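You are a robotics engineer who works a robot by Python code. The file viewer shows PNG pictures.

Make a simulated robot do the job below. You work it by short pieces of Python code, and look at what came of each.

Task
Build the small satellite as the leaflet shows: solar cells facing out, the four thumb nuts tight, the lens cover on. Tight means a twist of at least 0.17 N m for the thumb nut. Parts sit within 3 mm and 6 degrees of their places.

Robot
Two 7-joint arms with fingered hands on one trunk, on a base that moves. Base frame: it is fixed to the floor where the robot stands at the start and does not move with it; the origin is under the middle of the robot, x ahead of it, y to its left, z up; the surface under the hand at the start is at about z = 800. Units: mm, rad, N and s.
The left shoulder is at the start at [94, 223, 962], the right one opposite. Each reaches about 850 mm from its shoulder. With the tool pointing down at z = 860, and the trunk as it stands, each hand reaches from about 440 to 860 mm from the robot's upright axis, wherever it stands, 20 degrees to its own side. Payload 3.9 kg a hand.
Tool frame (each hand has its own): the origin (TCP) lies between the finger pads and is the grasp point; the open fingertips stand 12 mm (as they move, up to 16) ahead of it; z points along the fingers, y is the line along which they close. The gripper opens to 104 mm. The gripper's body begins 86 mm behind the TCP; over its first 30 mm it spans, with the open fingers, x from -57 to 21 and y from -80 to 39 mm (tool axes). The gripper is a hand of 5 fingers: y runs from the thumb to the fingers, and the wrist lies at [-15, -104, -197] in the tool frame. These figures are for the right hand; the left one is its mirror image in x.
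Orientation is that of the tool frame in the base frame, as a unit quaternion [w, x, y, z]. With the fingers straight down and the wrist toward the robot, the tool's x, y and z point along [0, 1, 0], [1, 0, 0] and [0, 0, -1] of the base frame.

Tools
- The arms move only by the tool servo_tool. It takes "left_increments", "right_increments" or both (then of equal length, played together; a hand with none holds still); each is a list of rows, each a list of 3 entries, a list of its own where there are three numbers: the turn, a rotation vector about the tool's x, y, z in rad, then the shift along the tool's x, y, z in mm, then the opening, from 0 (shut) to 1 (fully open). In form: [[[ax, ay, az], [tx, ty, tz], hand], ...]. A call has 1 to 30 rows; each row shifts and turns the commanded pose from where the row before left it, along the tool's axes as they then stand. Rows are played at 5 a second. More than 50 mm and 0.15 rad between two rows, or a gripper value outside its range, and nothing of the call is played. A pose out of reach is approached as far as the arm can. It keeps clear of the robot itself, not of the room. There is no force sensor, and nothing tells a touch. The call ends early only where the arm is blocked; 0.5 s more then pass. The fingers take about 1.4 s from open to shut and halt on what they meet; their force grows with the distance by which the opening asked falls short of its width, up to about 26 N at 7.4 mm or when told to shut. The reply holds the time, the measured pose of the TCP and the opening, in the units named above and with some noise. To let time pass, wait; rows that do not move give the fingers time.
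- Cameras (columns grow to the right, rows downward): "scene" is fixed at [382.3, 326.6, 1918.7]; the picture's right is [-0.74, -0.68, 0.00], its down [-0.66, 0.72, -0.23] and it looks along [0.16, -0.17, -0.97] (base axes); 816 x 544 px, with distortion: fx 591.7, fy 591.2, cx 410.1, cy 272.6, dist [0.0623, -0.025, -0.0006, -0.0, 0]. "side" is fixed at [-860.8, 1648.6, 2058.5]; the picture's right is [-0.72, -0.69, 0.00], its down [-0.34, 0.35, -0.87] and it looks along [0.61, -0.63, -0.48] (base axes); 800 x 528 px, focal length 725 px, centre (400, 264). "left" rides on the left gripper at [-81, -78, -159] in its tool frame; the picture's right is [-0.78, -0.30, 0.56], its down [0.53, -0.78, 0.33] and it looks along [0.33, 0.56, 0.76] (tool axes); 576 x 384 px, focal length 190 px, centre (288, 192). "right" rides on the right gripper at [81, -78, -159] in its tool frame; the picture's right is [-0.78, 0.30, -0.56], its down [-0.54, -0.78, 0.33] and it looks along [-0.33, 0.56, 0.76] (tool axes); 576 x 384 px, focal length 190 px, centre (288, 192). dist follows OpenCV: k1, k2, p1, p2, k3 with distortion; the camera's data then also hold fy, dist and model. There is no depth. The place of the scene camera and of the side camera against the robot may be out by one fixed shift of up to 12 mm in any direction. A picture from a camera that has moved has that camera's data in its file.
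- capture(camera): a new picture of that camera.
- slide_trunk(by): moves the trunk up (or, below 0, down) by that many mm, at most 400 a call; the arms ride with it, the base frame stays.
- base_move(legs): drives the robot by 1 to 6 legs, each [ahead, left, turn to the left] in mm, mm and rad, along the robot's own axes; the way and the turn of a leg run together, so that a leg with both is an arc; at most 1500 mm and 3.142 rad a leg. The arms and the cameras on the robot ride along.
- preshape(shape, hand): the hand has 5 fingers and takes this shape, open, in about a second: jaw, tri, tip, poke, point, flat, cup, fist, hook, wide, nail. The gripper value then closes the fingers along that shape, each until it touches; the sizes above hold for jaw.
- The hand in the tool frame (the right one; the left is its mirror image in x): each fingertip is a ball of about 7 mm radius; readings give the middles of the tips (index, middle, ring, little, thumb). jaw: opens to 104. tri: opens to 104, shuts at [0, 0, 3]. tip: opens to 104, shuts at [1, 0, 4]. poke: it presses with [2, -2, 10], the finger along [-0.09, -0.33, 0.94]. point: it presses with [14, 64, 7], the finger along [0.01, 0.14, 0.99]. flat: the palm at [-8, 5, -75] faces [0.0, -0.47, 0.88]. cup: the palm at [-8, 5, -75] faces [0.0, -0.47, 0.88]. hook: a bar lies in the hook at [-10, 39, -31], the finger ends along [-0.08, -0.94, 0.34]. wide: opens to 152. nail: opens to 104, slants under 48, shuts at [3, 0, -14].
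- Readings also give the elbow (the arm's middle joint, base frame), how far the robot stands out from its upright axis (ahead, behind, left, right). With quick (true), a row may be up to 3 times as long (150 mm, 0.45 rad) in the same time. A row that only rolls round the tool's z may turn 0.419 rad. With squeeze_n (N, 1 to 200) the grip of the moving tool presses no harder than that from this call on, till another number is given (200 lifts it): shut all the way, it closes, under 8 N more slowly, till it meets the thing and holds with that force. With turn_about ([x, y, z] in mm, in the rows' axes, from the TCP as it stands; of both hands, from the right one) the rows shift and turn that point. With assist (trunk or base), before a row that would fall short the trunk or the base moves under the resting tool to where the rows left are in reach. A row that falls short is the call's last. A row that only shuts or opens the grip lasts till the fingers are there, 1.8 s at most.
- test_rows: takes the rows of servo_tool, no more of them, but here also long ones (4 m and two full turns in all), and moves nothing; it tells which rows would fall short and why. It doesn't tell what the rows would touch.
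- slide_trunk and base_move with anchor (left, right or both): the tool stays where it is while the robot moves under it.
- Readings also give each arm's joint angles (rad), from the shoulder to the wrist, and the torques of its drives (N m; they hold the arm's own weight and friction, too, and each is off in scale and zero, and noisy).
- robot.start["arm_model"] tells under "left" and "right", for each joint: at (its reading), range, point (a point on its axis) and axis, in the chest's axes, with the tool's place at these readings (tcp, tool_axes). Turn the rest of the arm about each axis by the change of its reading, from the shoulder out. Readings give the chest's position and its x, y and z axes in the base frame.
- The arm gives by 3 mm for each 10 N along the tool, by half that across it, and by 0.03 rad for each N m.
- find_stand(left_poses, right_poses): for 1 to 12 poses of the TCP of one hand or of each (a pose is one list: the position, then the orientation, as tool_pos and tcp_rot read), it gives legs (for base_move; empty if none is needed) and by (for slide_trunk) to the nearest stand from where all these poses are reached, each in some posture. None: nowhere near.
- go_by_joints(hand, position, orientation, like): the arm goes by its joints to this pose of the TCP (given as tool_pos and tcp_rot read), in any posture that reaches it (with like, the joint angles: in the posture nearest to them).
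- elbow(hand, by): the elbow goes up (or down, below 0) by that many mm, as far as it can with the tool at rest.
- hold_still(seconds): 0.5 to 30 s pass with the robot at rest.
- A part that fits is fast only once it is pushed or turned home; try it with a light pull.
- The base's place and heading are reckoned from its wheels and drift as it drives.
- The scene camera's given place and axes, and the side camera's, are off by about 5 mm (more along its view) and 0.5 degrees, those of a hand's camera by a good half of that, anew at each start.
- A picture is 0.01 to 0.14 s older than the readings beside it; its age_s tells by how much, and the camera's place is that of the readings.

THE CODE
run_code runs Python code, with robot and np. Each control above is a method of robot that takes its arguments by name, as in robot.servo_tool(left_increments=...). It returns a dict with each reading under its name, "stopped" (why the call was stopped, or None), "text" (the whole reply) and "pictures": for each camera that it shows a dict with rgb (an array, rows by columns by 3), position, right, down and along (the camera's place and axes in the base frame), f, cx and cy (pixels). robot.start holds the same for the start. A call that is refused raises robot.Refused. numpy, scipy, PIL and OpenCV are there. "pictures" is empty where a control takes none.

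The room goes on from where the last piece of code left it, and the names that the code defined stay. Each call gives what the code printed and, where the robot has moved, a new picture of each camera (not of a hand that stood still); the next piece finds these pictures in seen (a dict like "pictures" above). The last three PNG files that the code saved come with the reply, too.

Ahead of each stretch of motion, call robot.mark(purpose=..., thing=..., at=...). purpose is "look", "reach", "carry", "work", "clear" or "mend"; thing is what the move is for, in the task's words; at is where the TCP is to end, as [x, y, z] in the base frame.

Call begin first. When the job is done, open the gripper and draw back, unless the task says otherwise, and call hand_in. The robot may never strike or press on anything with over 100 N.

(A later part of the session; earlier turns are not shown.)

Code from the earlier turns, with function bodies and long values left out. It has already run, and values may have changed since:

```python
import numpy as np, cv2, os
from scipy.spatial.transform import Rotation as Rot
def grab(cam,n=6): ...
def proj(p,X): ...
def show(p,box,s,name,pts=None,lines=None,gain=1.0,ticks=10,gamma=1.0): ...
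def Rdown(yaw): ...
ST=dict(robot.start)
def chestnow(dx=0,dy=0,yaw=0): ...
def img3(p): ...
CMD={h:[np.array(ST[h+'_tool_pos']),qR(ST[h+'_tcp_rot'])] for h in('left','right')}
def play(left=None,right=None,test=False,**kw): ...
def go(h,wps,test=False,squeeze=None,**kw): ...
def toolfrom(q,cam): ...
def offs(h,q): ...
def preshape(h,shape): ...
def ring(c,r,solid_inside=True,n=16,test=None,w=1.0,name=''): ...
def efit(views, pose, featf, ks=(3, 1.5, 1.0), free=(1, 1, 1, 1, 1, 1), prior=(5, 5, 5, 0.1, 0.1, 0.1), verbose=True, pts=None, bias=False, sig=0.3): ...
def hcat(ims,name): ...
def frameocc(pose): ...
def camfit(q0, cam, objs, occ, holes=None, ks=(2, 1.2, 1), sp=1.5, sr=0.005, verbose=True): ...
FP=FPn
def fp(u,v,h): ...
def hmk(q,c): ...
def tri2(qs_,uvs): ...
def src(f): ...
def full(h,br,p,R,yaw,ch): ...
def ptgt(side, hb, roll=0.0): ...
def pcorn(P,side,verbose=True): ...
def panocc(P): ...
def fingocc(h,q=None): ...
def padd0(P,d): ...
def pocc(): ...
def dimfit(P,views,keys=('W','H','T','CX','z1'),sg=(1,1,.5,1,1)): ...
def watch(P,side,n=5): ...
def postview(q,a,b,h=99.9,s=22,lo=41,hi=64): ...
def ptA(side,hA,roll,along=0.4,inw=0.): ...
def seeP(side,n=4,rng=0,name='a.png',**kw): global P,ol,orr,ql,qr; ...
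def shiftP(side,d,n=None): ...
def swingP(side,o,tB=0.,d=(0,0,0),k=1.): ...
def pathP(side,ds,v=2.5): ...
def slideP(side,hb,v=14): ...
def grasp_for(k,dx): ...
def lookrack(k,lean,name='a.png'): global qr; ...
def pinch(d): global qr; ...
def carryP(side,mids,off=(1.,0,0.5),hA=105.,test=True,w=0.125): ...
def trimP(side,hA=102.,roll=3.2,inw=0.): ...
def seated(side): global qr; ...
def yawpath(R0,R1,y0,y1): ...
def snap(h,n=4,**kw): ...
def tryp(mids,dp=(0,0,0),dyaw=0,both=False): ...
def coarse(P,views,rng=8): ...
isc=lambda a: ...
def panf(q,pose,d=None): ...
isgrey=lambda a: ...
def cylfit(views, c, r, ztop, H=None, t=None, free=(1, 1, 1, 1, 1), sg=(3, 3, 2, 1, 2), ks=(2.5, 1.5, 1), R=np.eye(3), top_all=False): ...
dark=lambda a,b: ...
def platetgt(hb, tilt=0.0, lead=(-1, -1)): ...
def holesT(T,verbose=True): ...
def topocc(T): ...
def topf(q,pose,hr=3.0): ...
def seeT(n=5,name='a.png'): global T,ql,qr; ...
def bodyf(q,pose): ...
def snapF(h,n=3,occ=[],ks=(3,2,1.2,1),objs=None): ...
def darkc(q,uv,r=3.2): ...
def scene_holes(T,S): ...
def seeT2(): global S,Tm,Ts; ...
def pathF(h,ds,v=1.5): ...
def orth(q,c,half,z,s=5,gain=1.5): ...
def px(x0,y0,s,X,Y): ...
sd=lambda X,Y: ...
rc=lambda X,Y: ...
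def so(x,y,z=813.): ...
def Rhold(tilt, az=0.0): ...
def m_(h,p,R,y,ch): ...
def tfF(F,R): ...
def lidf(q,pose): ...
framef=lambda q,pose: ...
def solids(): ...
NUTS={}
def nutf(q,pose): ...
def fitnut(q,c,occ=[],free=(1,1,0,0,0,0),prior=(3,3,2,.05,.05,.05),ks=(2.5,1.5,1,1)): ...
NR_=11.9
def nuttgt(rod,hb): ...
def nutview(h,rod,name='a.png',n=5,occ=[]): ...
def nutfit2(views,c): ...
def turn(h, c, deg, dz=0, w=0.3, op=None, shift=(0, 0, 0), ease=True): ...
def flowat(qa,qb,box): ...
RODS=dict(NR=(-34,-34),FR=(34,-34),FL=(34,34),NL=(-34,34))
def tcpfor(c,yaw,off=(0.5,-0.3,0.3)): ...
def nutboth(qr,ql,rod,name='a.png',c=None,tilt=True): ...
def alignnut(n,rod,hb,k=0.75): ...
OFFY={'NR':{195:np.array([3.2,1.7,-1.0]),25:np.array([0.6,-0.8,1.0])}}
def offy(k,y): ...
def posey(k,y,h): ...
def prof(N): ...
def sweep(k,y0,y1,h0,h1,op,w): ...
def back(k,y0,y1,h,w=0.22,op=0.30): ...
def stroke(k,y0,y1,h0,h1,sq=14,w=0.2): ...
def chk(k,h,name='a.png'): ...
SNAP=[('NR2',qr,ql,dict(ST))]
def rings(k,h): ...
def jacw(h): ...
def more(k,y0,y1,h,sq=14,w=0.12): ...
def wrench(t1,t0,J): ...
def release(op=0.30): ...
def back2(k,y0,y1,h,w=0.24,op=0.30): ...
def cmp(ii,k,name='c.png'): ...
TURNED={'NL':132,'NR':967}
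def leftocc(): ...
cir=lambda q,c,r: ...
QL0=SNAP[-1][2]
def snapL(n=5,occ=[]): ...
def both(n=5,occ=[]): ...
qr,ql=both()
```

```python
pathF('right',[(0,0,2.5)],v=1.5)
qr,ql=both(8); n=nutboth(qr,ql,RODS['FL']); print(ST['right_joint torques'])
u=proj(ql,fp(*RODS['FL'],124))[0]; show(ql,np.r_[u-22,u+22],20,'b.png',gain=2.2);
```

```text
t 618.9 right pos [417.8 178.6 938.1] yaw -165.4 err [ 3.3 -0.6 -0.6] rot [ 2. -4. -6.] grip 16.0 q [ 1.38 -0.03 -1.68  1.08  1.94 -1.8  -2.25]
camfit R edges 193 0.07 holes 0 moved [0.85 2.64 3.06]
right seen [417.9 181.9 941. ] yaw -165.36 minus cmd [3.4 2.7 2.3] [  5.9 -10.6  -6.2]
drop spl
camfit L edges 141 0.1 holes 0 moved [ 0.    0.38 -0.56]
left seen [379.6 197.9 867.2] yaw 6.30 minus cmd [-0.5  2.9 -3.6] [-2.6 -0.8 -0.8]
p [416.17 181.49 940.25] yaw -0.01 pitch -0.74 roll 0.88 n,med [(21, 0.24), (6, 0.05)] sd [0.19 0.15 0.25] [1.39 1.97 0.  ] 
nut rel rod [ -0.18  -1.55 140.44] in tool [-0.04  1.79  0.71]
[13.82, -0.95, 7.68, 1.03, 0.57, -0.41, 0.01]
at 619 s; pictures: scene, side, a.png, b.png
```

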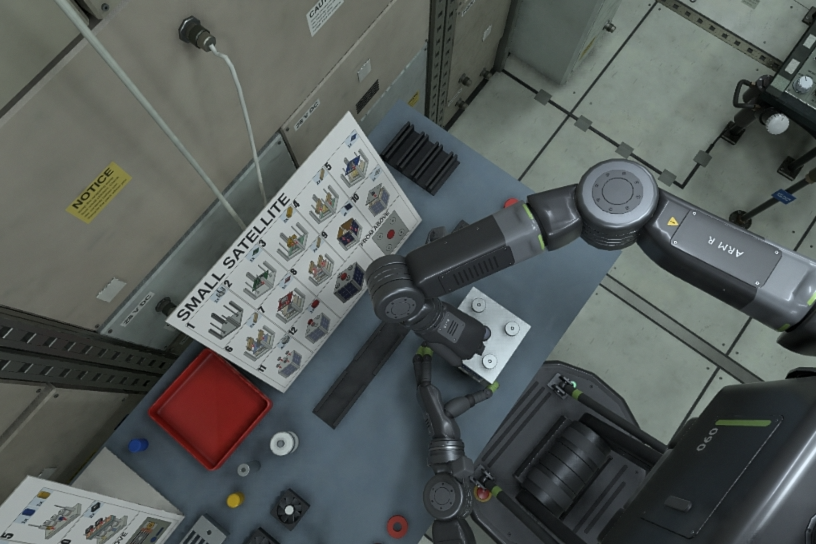

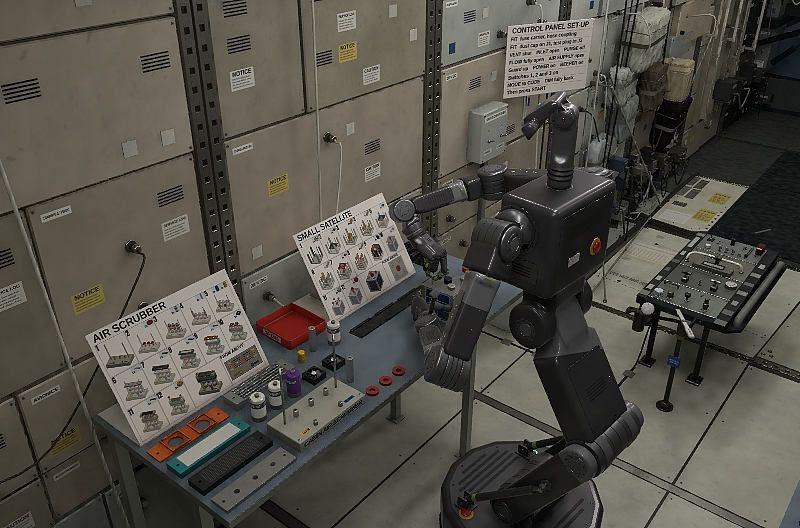

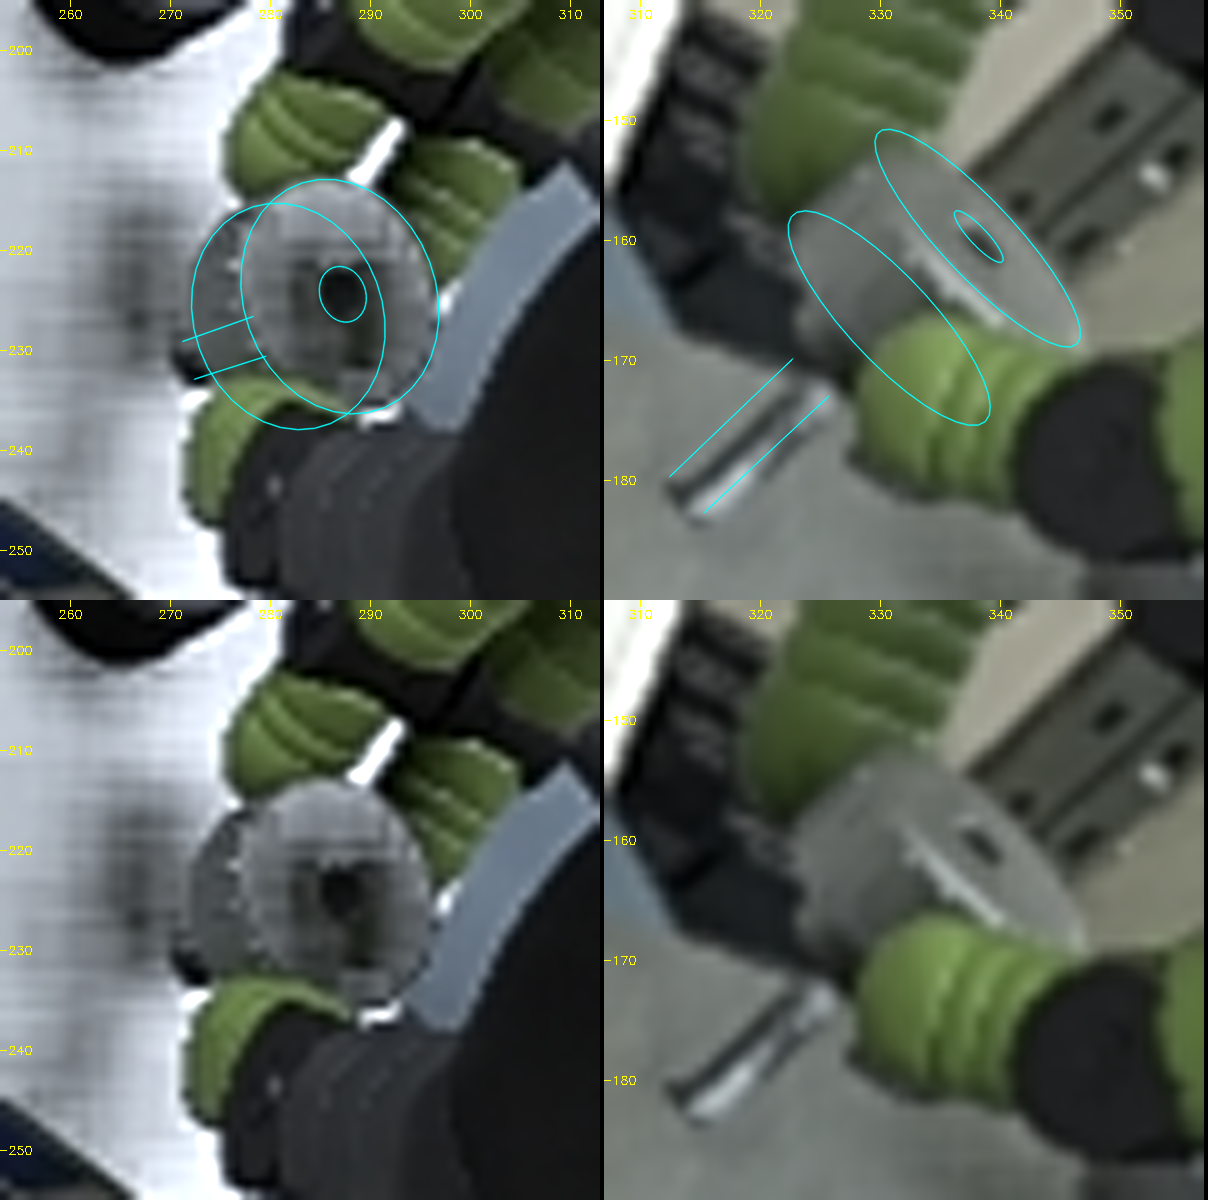

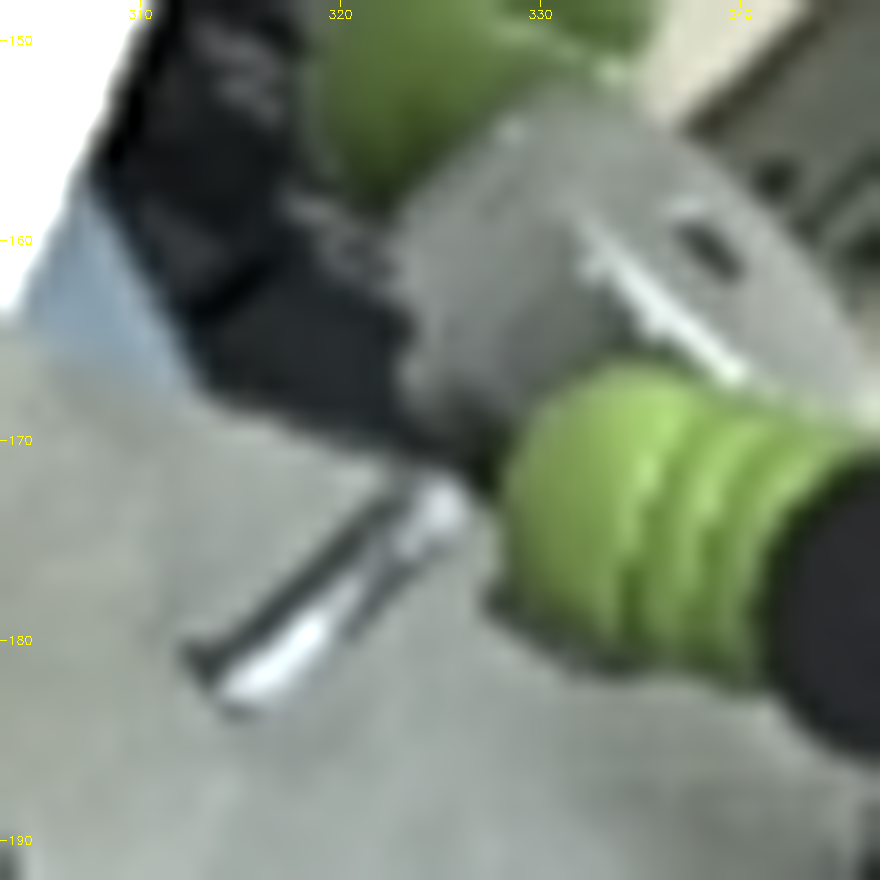

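```python
ul=darkc(ql,(338.4,160.3),2.6); print(ul)
hx=tri2([qr,ql],[proj(qr,n[0])[0],ul]); print('hole',((hx-fp(*RODS['FL'],0))@FP[1]).round(2),proj(qr,hx),proj(ql,hx))
I=img3(ql).mean(2)
from scipy.ndimage import map_coordinates
for h in(109,113,117,120):
    s=np.arange(-5,5.1,.5); U=proj(ql,np.array([fp(34+a,34,h) for a in s])); print(h,map_coordinates(I,[U[:,1]-.5,U[:,0]-.5],order=3).round().astype(int))
# the same in the right picture: the other nuts against their rods
for k in('FR','NR'):
    m=efit([(qr,[])],(NUTS[k],np.eye(3)),lambda q,ps:[ring((0,0,0),NR_,True,36,name='rim')],ks=(2,1.5,1),free=(1,1,0,0,0,0)); print(k,((m[0]-fp(*RODS[k],0))@FP[1]).round(2))
```

```text
[338.20380704 161.0602685 ]
hole [ -1.01  -1.39 139.58] [[287.28060546 224.02485988]] [[337.87959543 160.82761548]]
109 [ 76  83  93 106 115 113  99  76  52  36  32  42  58  71  76  76  74  73  72  71  72]
113 [68 66 72 83 93 94 84 66 47 35 34 44 59 71 77 77 76 75 75 74 74]
117 [64 51 43 45 51 56 57 54 47 39 37 43 56 69 75 77 77 77 77 76 74]
120 [64 58 60 70 78 78 71 60 50 46 48 52 56 58 57 53 45 36 29 26 24]
p [422.26 115.25 923.11] yaw 0.00 pitch 0.00 roll 0.00 n,med [(36, 0.26)] sd [0.11 0.12 0.  ] [0. 0. 0.] 
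FR [ -1.46  -0.06 123.3 ]
p [355.47 106.5  922.06] yaw 0.00 pitch 0.00 roll 0.00 n,med [(36, 0.22)] sd [0.16 0.15 0.  ] [0. 0. 0.] 
NR [ -0.81  -1.37 122.25]
at 619 s; pictures: none, as the robot has not moved
```

```python
robot.mark(purpose='carry',thing='thumb nut',at=fp(*RODS['FL'],123).round(1).tolist())
SNAP.append(('FLa',qr,ql,dict(ST)))
pathF('right',[(-0.4,0.85,-1.6)],v=1.5)
qr,ql=both(8); n=nutboth(qr,ql,RODS['FL']); print(ST['right_joint torques'])
ul=darkc(ql,proj(ql,n[0])[0]+[0.3,0.5],2.6); print(ul)
hx=tri2([qr,ql],[proj(qr,n[0])[0],ul]); print('hole',((hx-fp(*RODS['FL'],0))@FP[1]).round(2))
for nm,b in dict(nut=(323,152,345,166),rod=(309,172,324,186)).items(): print(nm,flowat(SNAP[-1][2],ql,b))
for nm,b in dict(lens=(250,172,280,202),FR=(210,170,240,203)).items(): print(nm,flowat(SNAP[-1][1],qr,b))
```

```text
t 619.7 right pos [415.5 179.3 935.6] yaw -165.4 err [ 1.5 -0.7 -1.5] rot [-1. -4. -6.] grip 16.0 q [ 1.37 -0.04 -1.68  1.08  1.93 -1.8  -2.25]
camfit R edges 191 0.07 holes 0 moved [0.83 1.75 3.37]
right seen [417.6 182.5 939. ] yaw -165.34 minus cmd [3.5 2.5 2. ] [ 3.4 -8.8 -6. ]
drop spl
camfit L edges 140 0.09 holes 0 moved [ 0.05  0.65 -0.32]
left seen [379.5 198.2 867.4] yaw 6.28 minus cmd [-0.6  3.2 -3.4] [-2.4 -0.1 -1.2]
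p [415.17 182.21 937.62] yaw -0.00 pitch 0.02 roll -0.91 n,med [(22, 0.21), (7, 0.29)] sd [0.29 0.21 0.38] [2.02 2.12 0.  ] 
nut rel rod [ -1.1   -0.72 137.8 ] in tool [-0.33  2.42  1.38]
[13.61, -1.69, 7.28, 1.21, 0.55, -0.32, 0.05]
[336.78598719 162.06932165]
hole [ -1.11  -0.96 138.09]
nut (array([-1.07,  0.94], dtype=float32), 0.776)
rod (array([-0.11,  0.23], dtype=float32), 0.849)
lens (array([ 0.21, -0.61], dtype=float32), 0.988)
FR (array([-0.11, -0.69], dtype=float32), 0.972)
at 620 s; pictures: scene, side, a.png
```

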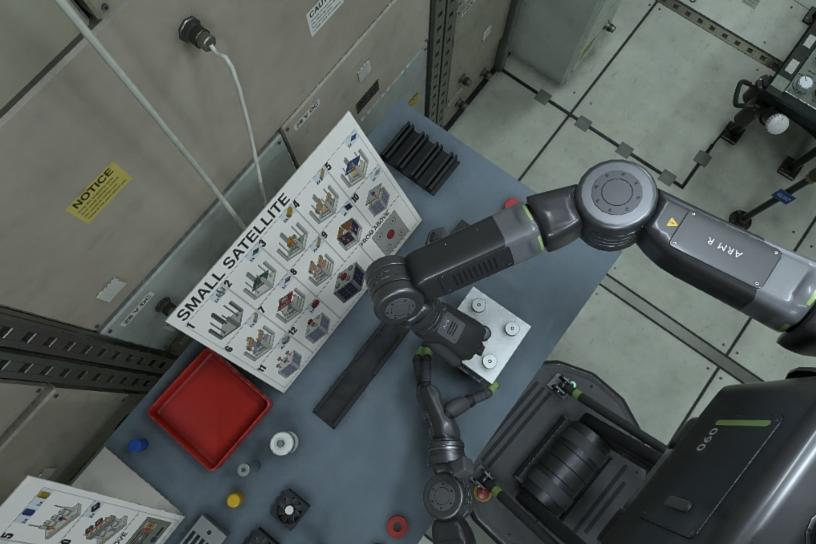

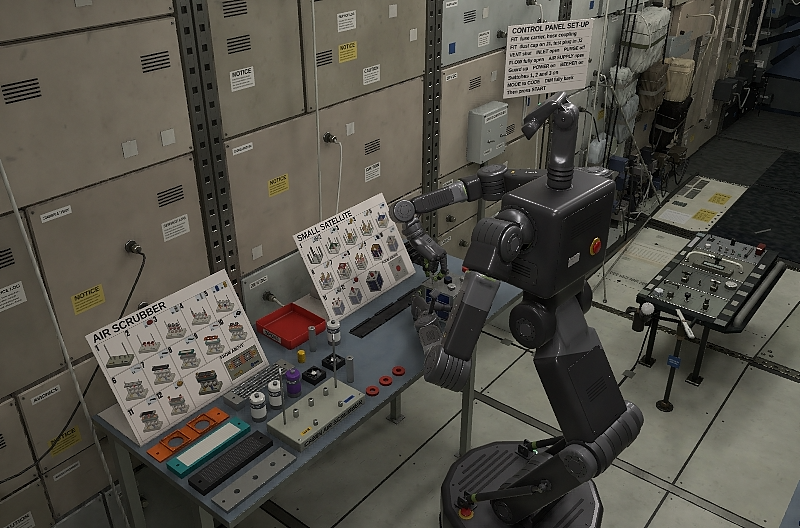

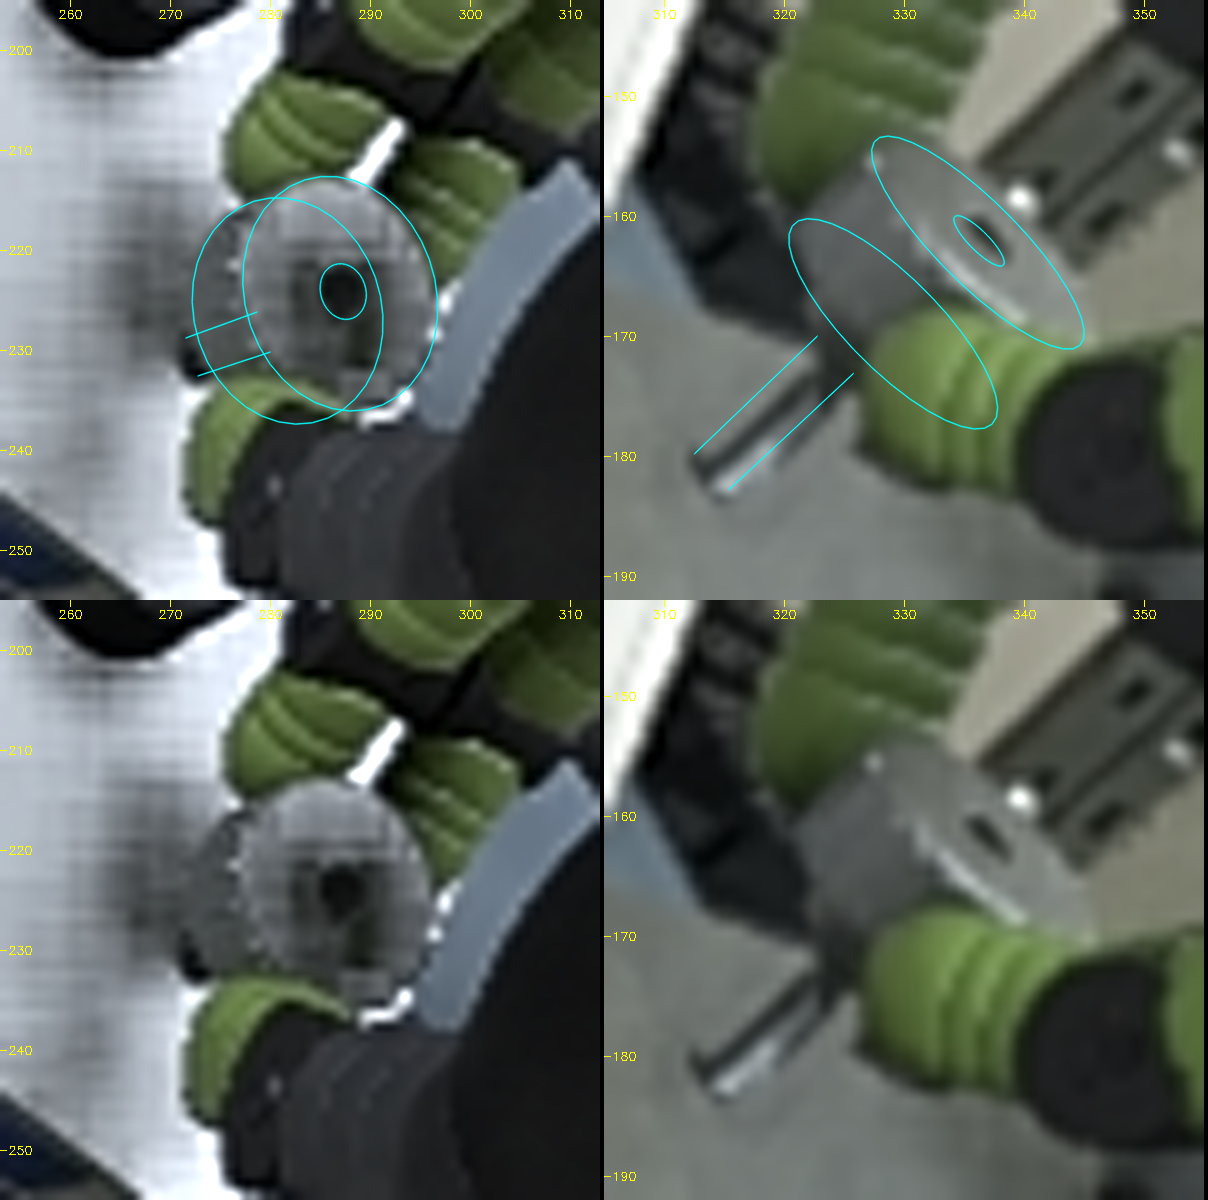

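```python
pathF('right',[(-0.1,0.3,-1),(-0.1,0.3,-5)],v=1.8)
qr,ql=both(); n=nutboth(qr,ql,RODS['FL']); print(ST['right_joint torques'])
hn=n[0][2]-FP[0][2]
if hn<135:
    pathF('right',[(0,0,122.6-hn)],v=2.4)
    qr,ql=both(); n=nutboth(qr,ql,RODS['FL'],'b.png'); print(ST['right_joint torques'])
```

```text
t 621.0 right pos [415.9 181.6 931.1] yaw -165.3 err [ 2.   1.3 -1. ] rot [ 2. -4. -5.] grip 15.2 q [ 1.36 -0.04 -1.68  1.07  1.93 -1.79 -2.25]
camfit R edges 190 0.08 holes 0 moved [0.38 2.78 3.04]
right seen [416.9 183.5 933.9] yaw -165.29 minus cmd [3.  3.2 1.8] [ 4.5 -8.5 -5.1]
drop spl
camfit L edges 135 0.09 holes 0 moved [-0.01  0.7  -0.49]
left seen [379.6 198.1 867.4] yaw 6.28 minus cmd [-0.5  3.1 -3.4] [-3.  -0.9 -1.3]
p [415.2  182.27 933.24] yaw -0.01 pitch -1.11 roll 1.02 n,med [(20, 0.2), (7, 0.24)] sd [0.2  0.15 0.28] [1.34 2.13 0.  ] 
nut rel rod [ -1.06  -0.66 133.43] in tool [0.75 1.98 0.62]
[13.89, -0.04, 7.07, 0.75, 0.23, -0.38, 0.04]
t 622.7 right pos [416.4 179.1 922.2] yaw -165.3 err [ 2.5 -1.2  1. ] rot [ 2. -4. -5.] grip 15.9 q [ 1.35 -0.04 -1.69  1.05  1.91 -1.78 -2.27]
camfit R edges 173 0.07 holes 0 moved [0.8  2.95 2.96]
right seen [416.9 183.4 924. ] yaw -165.25 minus cmd [3.  3.1 2.8] [ 4.7 -8.3 -4.4]
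drop spl
camfit L edges 124 0.12 holes 0 moved [ 0.05  0.57 -0.56]
left seen [379.7 198.2 867.2] yaw 6.34 minus cmd [-0.4  3.2 -3.7] [-2.4 -0.3 -0.2]
p [414.99 182.97 924.12] yaw -0.00 pitch -0.12 roll 0.08 n,med [(18, 0.11), (7, 0.37)] sd [0.19 0.13 0.23] [1.25 1.63 0.  ] 
nut rel rod [ -1.19   0.05 124.3 ] in tool [-0.02  1.95 -0.1 ]
[13.02, 0.68, 5.61, 0.03, -0.26, -0.46, 0.07]
at 623 s; pictures: scene, right, side, a.png, b.png
```

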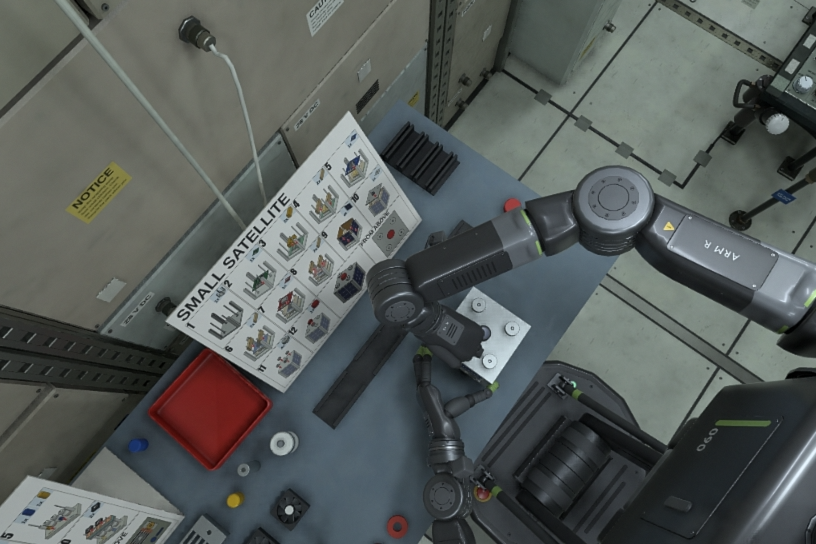

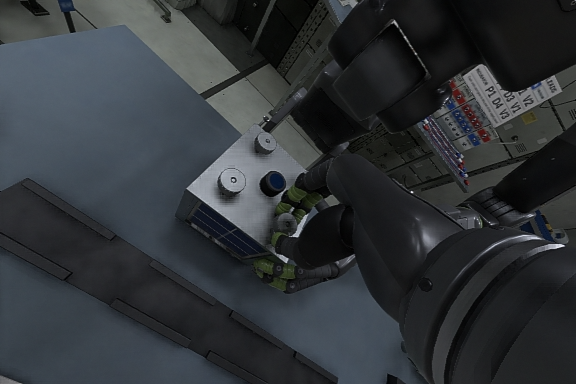

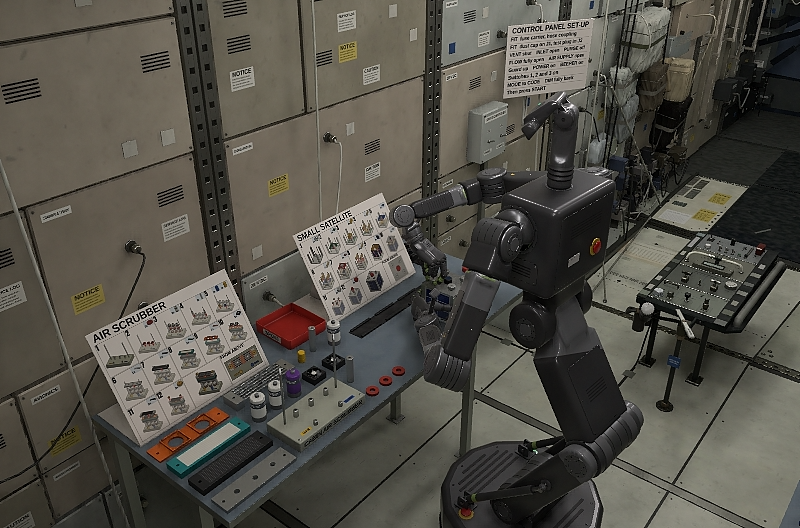

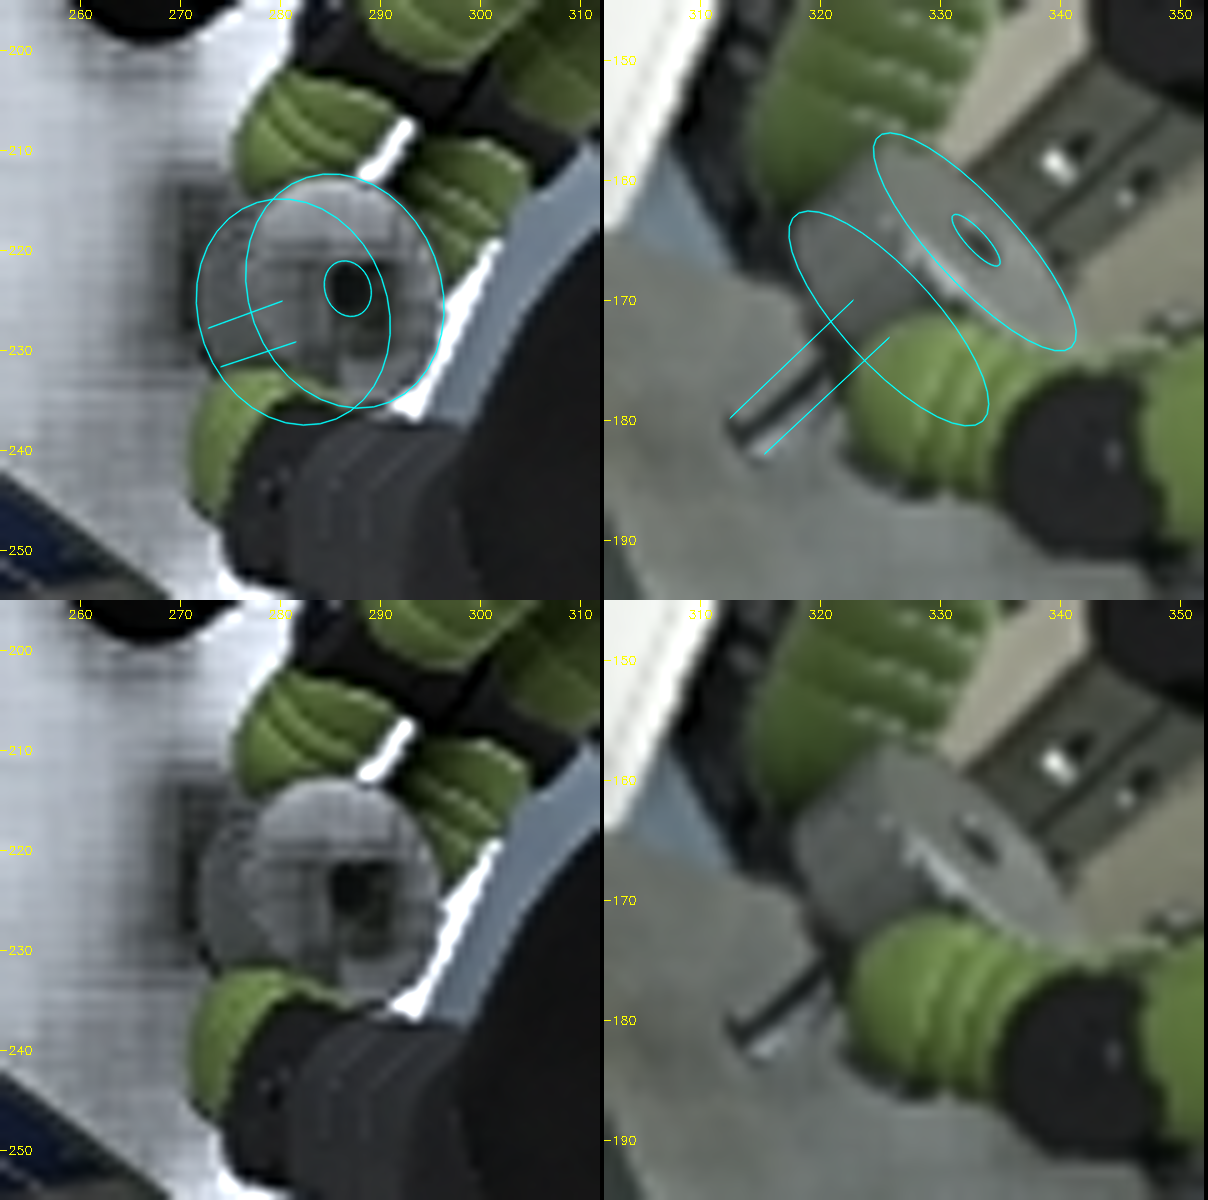

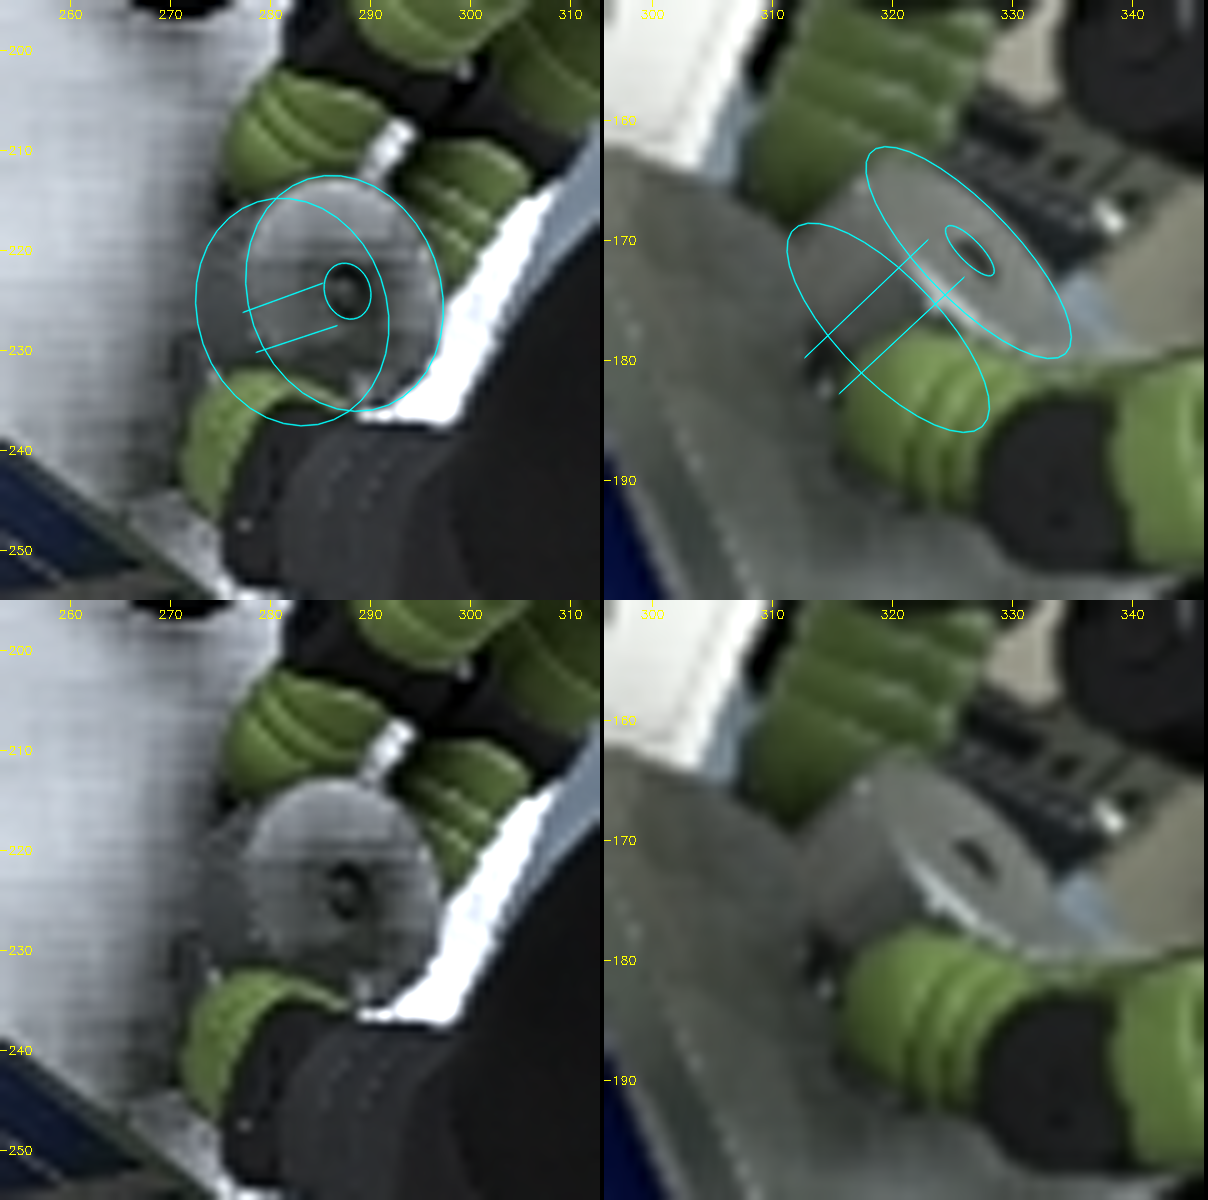

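```python
NIT=np.array([0.,1.9,0.])
OFFY['FL']={195:np.array([4.1,3.3,1.3]),20:np.array([1.9,1.0,0.8])}
robot.mark(purpose='work',thing='thumb nut',at=fp(*RODS['FL'],123).round(1).tolist())
play(right=sweep('FL',195,10,122.8,122.6,0.,0.2))
TURNED['FL']=185
release()
NUTS['FL']=fp(*RODS['FL'],123.5)
qr,ql,hn=chk('FL',123.5); SNAP.append(('FL2',qr,ql,dict(ST)))
f=np.array([-0.09,-0.33,0.94]); f/=np.linalg.norm(f); Tp=Rot.align_vectors([[0,0,1]],[f])[0].as_matrix()
for k,r in RODS.items(): print(k,[(y,)+full('right','B',fp(*r,118),Rdown(y)@Tp,y,chestnow()) for y in (20,40,60,80,100,120,140)])
```

```text
t 626.8 right pos [416.4 180.  922.3] yaw 9.8 err [ 4.  -1.7  0.7] rot [ 0. -3. -3.] grip 15.8 q [ 1.11  0.31 -1.59  2.01  0.45 -1.58  1.51]
t 629.0 right pos [416.  180.6 918.9] yaw 10.0 err [ 3.6 -1.1 -2.7] rot [ 0.  0. -0.] grip 30.8 q [ 1.1   0.31 -1.6   2.01  0.45 -1.57  1.51]
[10.24, -2.86, 8.3, 4.37, -0.64, 0.26, 0.1] [10.57, -0.79, 8.2, 3.21, -0.95, 0.13, 0.0]
F [-3.2  0.6  2.4] M [-0.043 -0.029 -0.133] cw twist 0.133 +- 0.058
camfit R edges 171 0.12 holes 0 moved [-0.83  2.12  2.79]
right seen [413.1 182.8 921. ] yaw 9.93 minus cmd [ 0.7  1.1 -0.6] [ 2.8 -2.5 -1.2]
drop spl
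camfit L edges 119 0.13 holes 0 moved [ 0.67  0.45 -0.02]
left seen [380.3 198.1 867.7] yaw 6.37 minus cmd [ 0.2  3.1 -3.2] [-2.2 -0.1  0.3]
p [415.79 181.92 921.93] yaw 0.00 pitch 0.00 roll 0.00 n,med [(45, 0.16), (7, 0.24)] sd [0.21 0.17 0.31] [0. 0. 0.] 
nut rel rod [ -0.52  -1.08 122.12] in tool [-1.36  2.44 -0.9 ]
tq [10.57, -0.79, 8.2, 3.21, -0.95, 0.13, 0.0] [2.56, 4.22, 2.64, 6.15, 0.09, -0.6, -0.02] [[8.6, 22.0, 4.1], [-8.4, 23.5, 3.9], [-25.2, -7.2, -56.1], [-36.3, -8.5, -62.1], [0.8, -23.0, 3.5]]
NR [(20, 0.12, 4), (40, 0.16, 4), (60, 0.28, 4), (80, 0.46, 4), (100, 0.66, 4), (120, 0.65, 6), (140, 0.45, 6)]
FR [(20, 0.29, 4), (40, 0.35, 4), (60, 0.5, 4), (80, 0.7, 4), (100, 0.81, 6), (120, 0.54, 6), (140, 0.32, 6)]
FL [(20, 0.38, 4), (40, 0.4, 4), (60, 0.52, 4), (80, 0.71, 4), (100, 0.84, 2), (120, 0.61, 6), (140, 0.36, 6)]
NL [(20, 0.21, 4), (40, 0.22, 4), (60, 0.31, 4), (80, 0.47, 4), (100, 0.68, 4), (120, 0.72, 6), (140, 0.49, 6)]
at 629 s; pictures: scene, right, side, a.png
```

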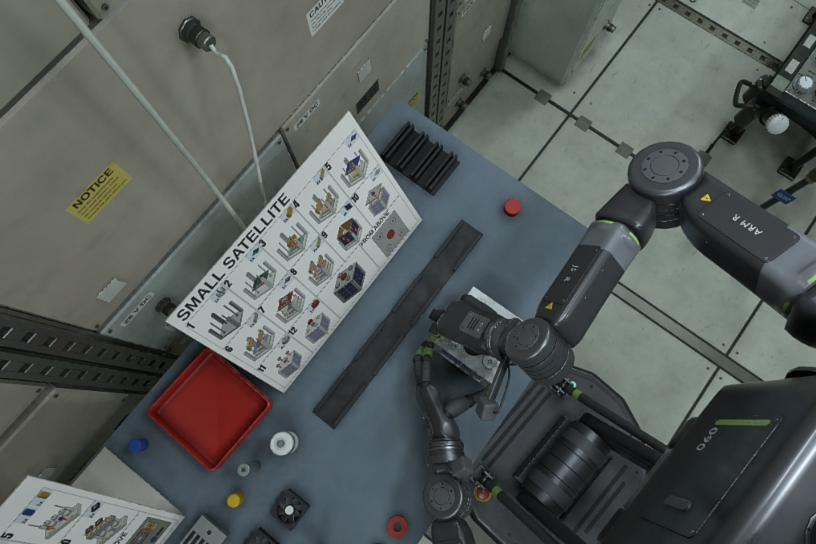

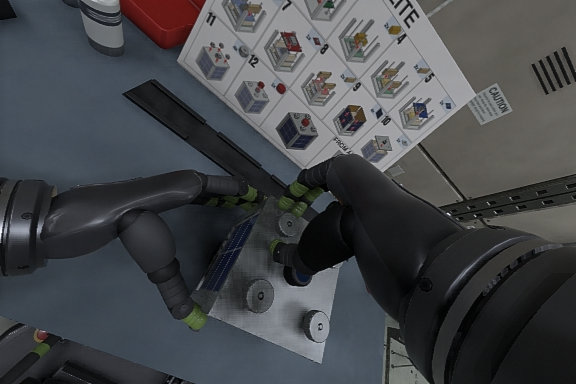

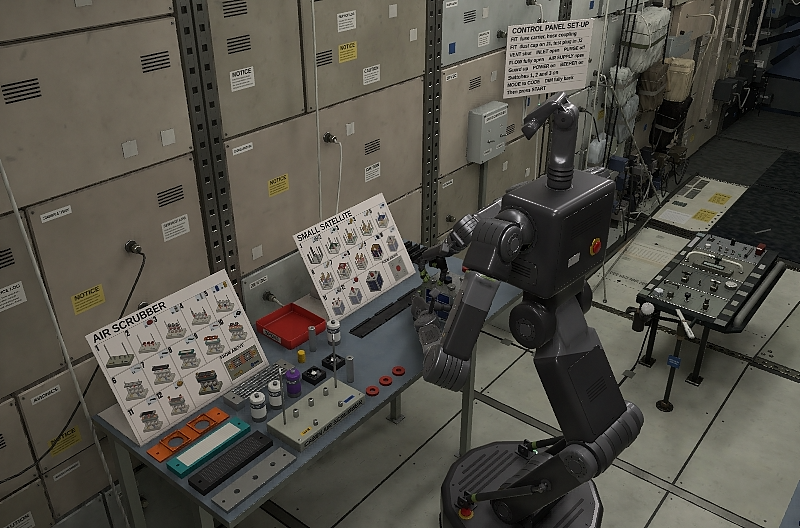

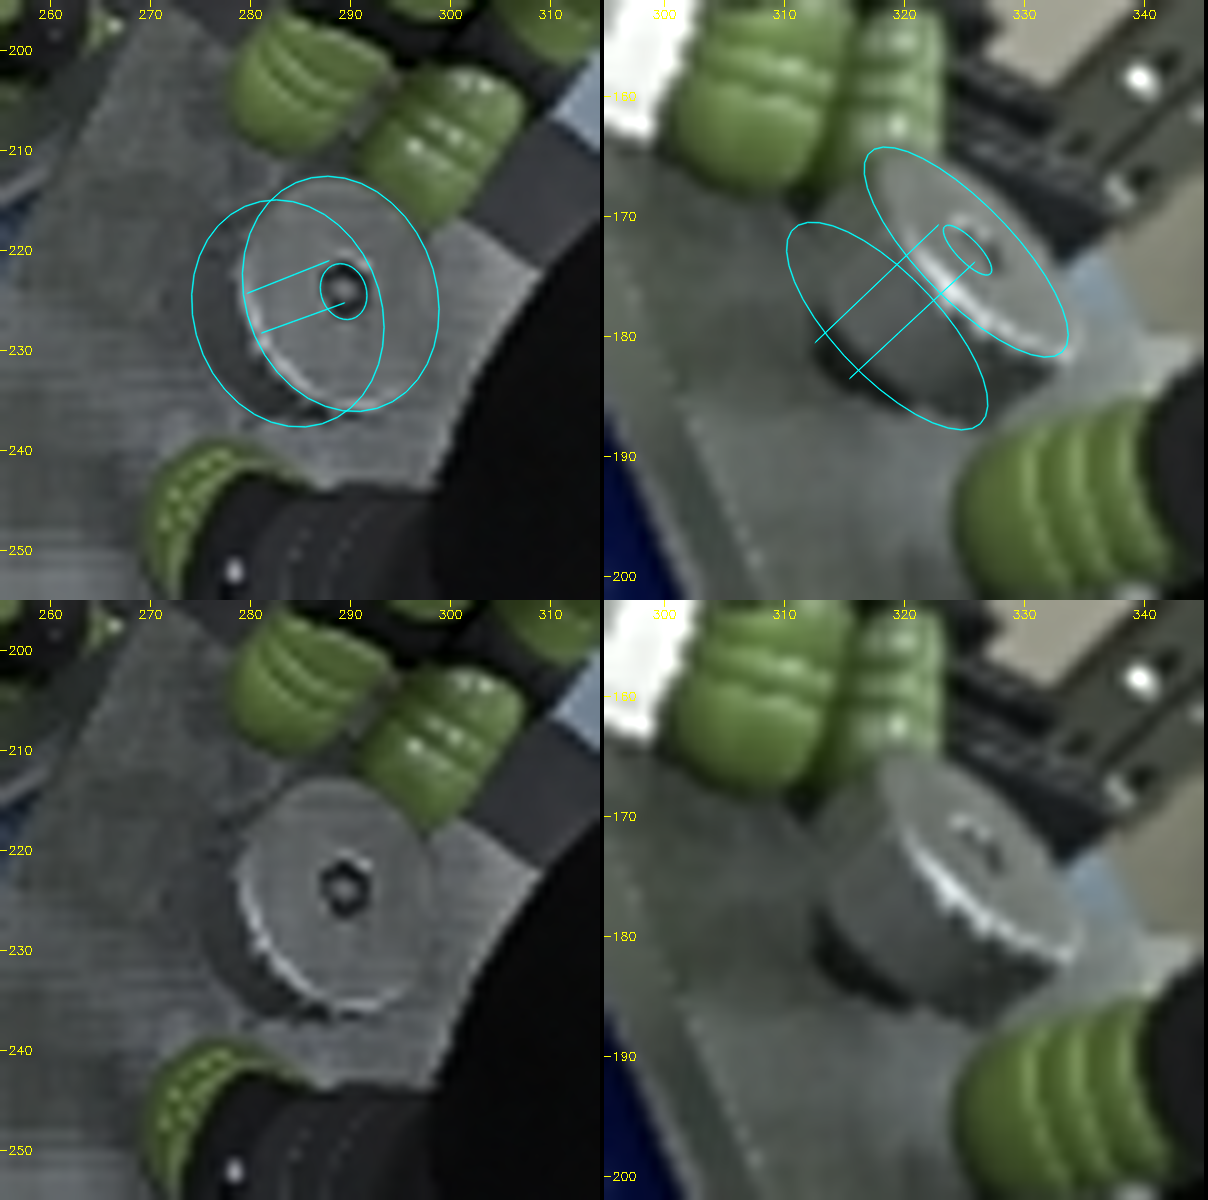

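```python
RP=Rdown(100)@Tp; p0=CMD['right'][0]; pt=fp(57,34,160)
robot.mark(purpose='reach',thing='thumb nut',at=pt.round(1).tolist())
go('right',[(p0+[0,0,22],None,None,10),(pt,RP,None,12)],blend=10,w=0.148)
preshape('right','poke')
qr=snapF('right',6,leftocc()); p,R=toolfrom(qr,'R'); T=np.array(ST['right_fingertips'])
for t in T: print(((p+R@t-FP[0])@FP[1]).round(1))
ql=snapL(6)
u=proj(ql,p+R@T[0])[0]; v=proj(qr,p+R@T[0])[0]
hcat([show(qr,np.r_[v-40,v+40],9,None,gain=1.7,lines=[cir(qr,p+R@T[0],7)]),show(ql,np.r_[u-40,u+40],9,None,gain=1.5,lines=[cir(ql,p+R@T[0],7)])],'a.png'); print(ST['right_joint torques'])
```

```text
t 632.4 right pos [441.  184.2 959. ] yaw 99.2 err [ 2.  -1.4 -0.8] rot [ 9. -2.  2.] grip 30.8 q [ 1.19  0.51 -1.49  1.52  2.15 -0.87 -1.1 ]
poke 0.0 [[1.9, 2.4, 3.3], [-8.7, -2.7, -41.5], [-24.2, -6.7, -52.9], [-37.4, -9.5, -56.2], [11.5, -0.3, -38.2]]
camfit R edges 257 0.17 holes 0 moved [-0.55 -0.5   1.26]
right seen [440.9 184.7 960.4] yaw 99.30 minus cmd [ 1.8 -0.8  0.6] [13.1 -7.3  0.6]
[ 56.4  36.2 158.5]
[ 71.8  17.2 197.9]
[ 88.6  10.9 205.9]
[102.1   8.2 207. ]
[ 51.3  19.  197.2]
drop spl
camfit L edges 145 0.1 holes 0 moved [0.25 1.17 0.38]
left seen [380.  198.8 868.1] yaw 6.32 minus cmd [-0.1  3.8 -2.7] [-1.9 -1.2 -0.5]
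[12.92, 0.79, 9.54, 2.39, 0.67, 0.29, 0.01]
at 634 s; pictures: scene, right, side, a.png
```

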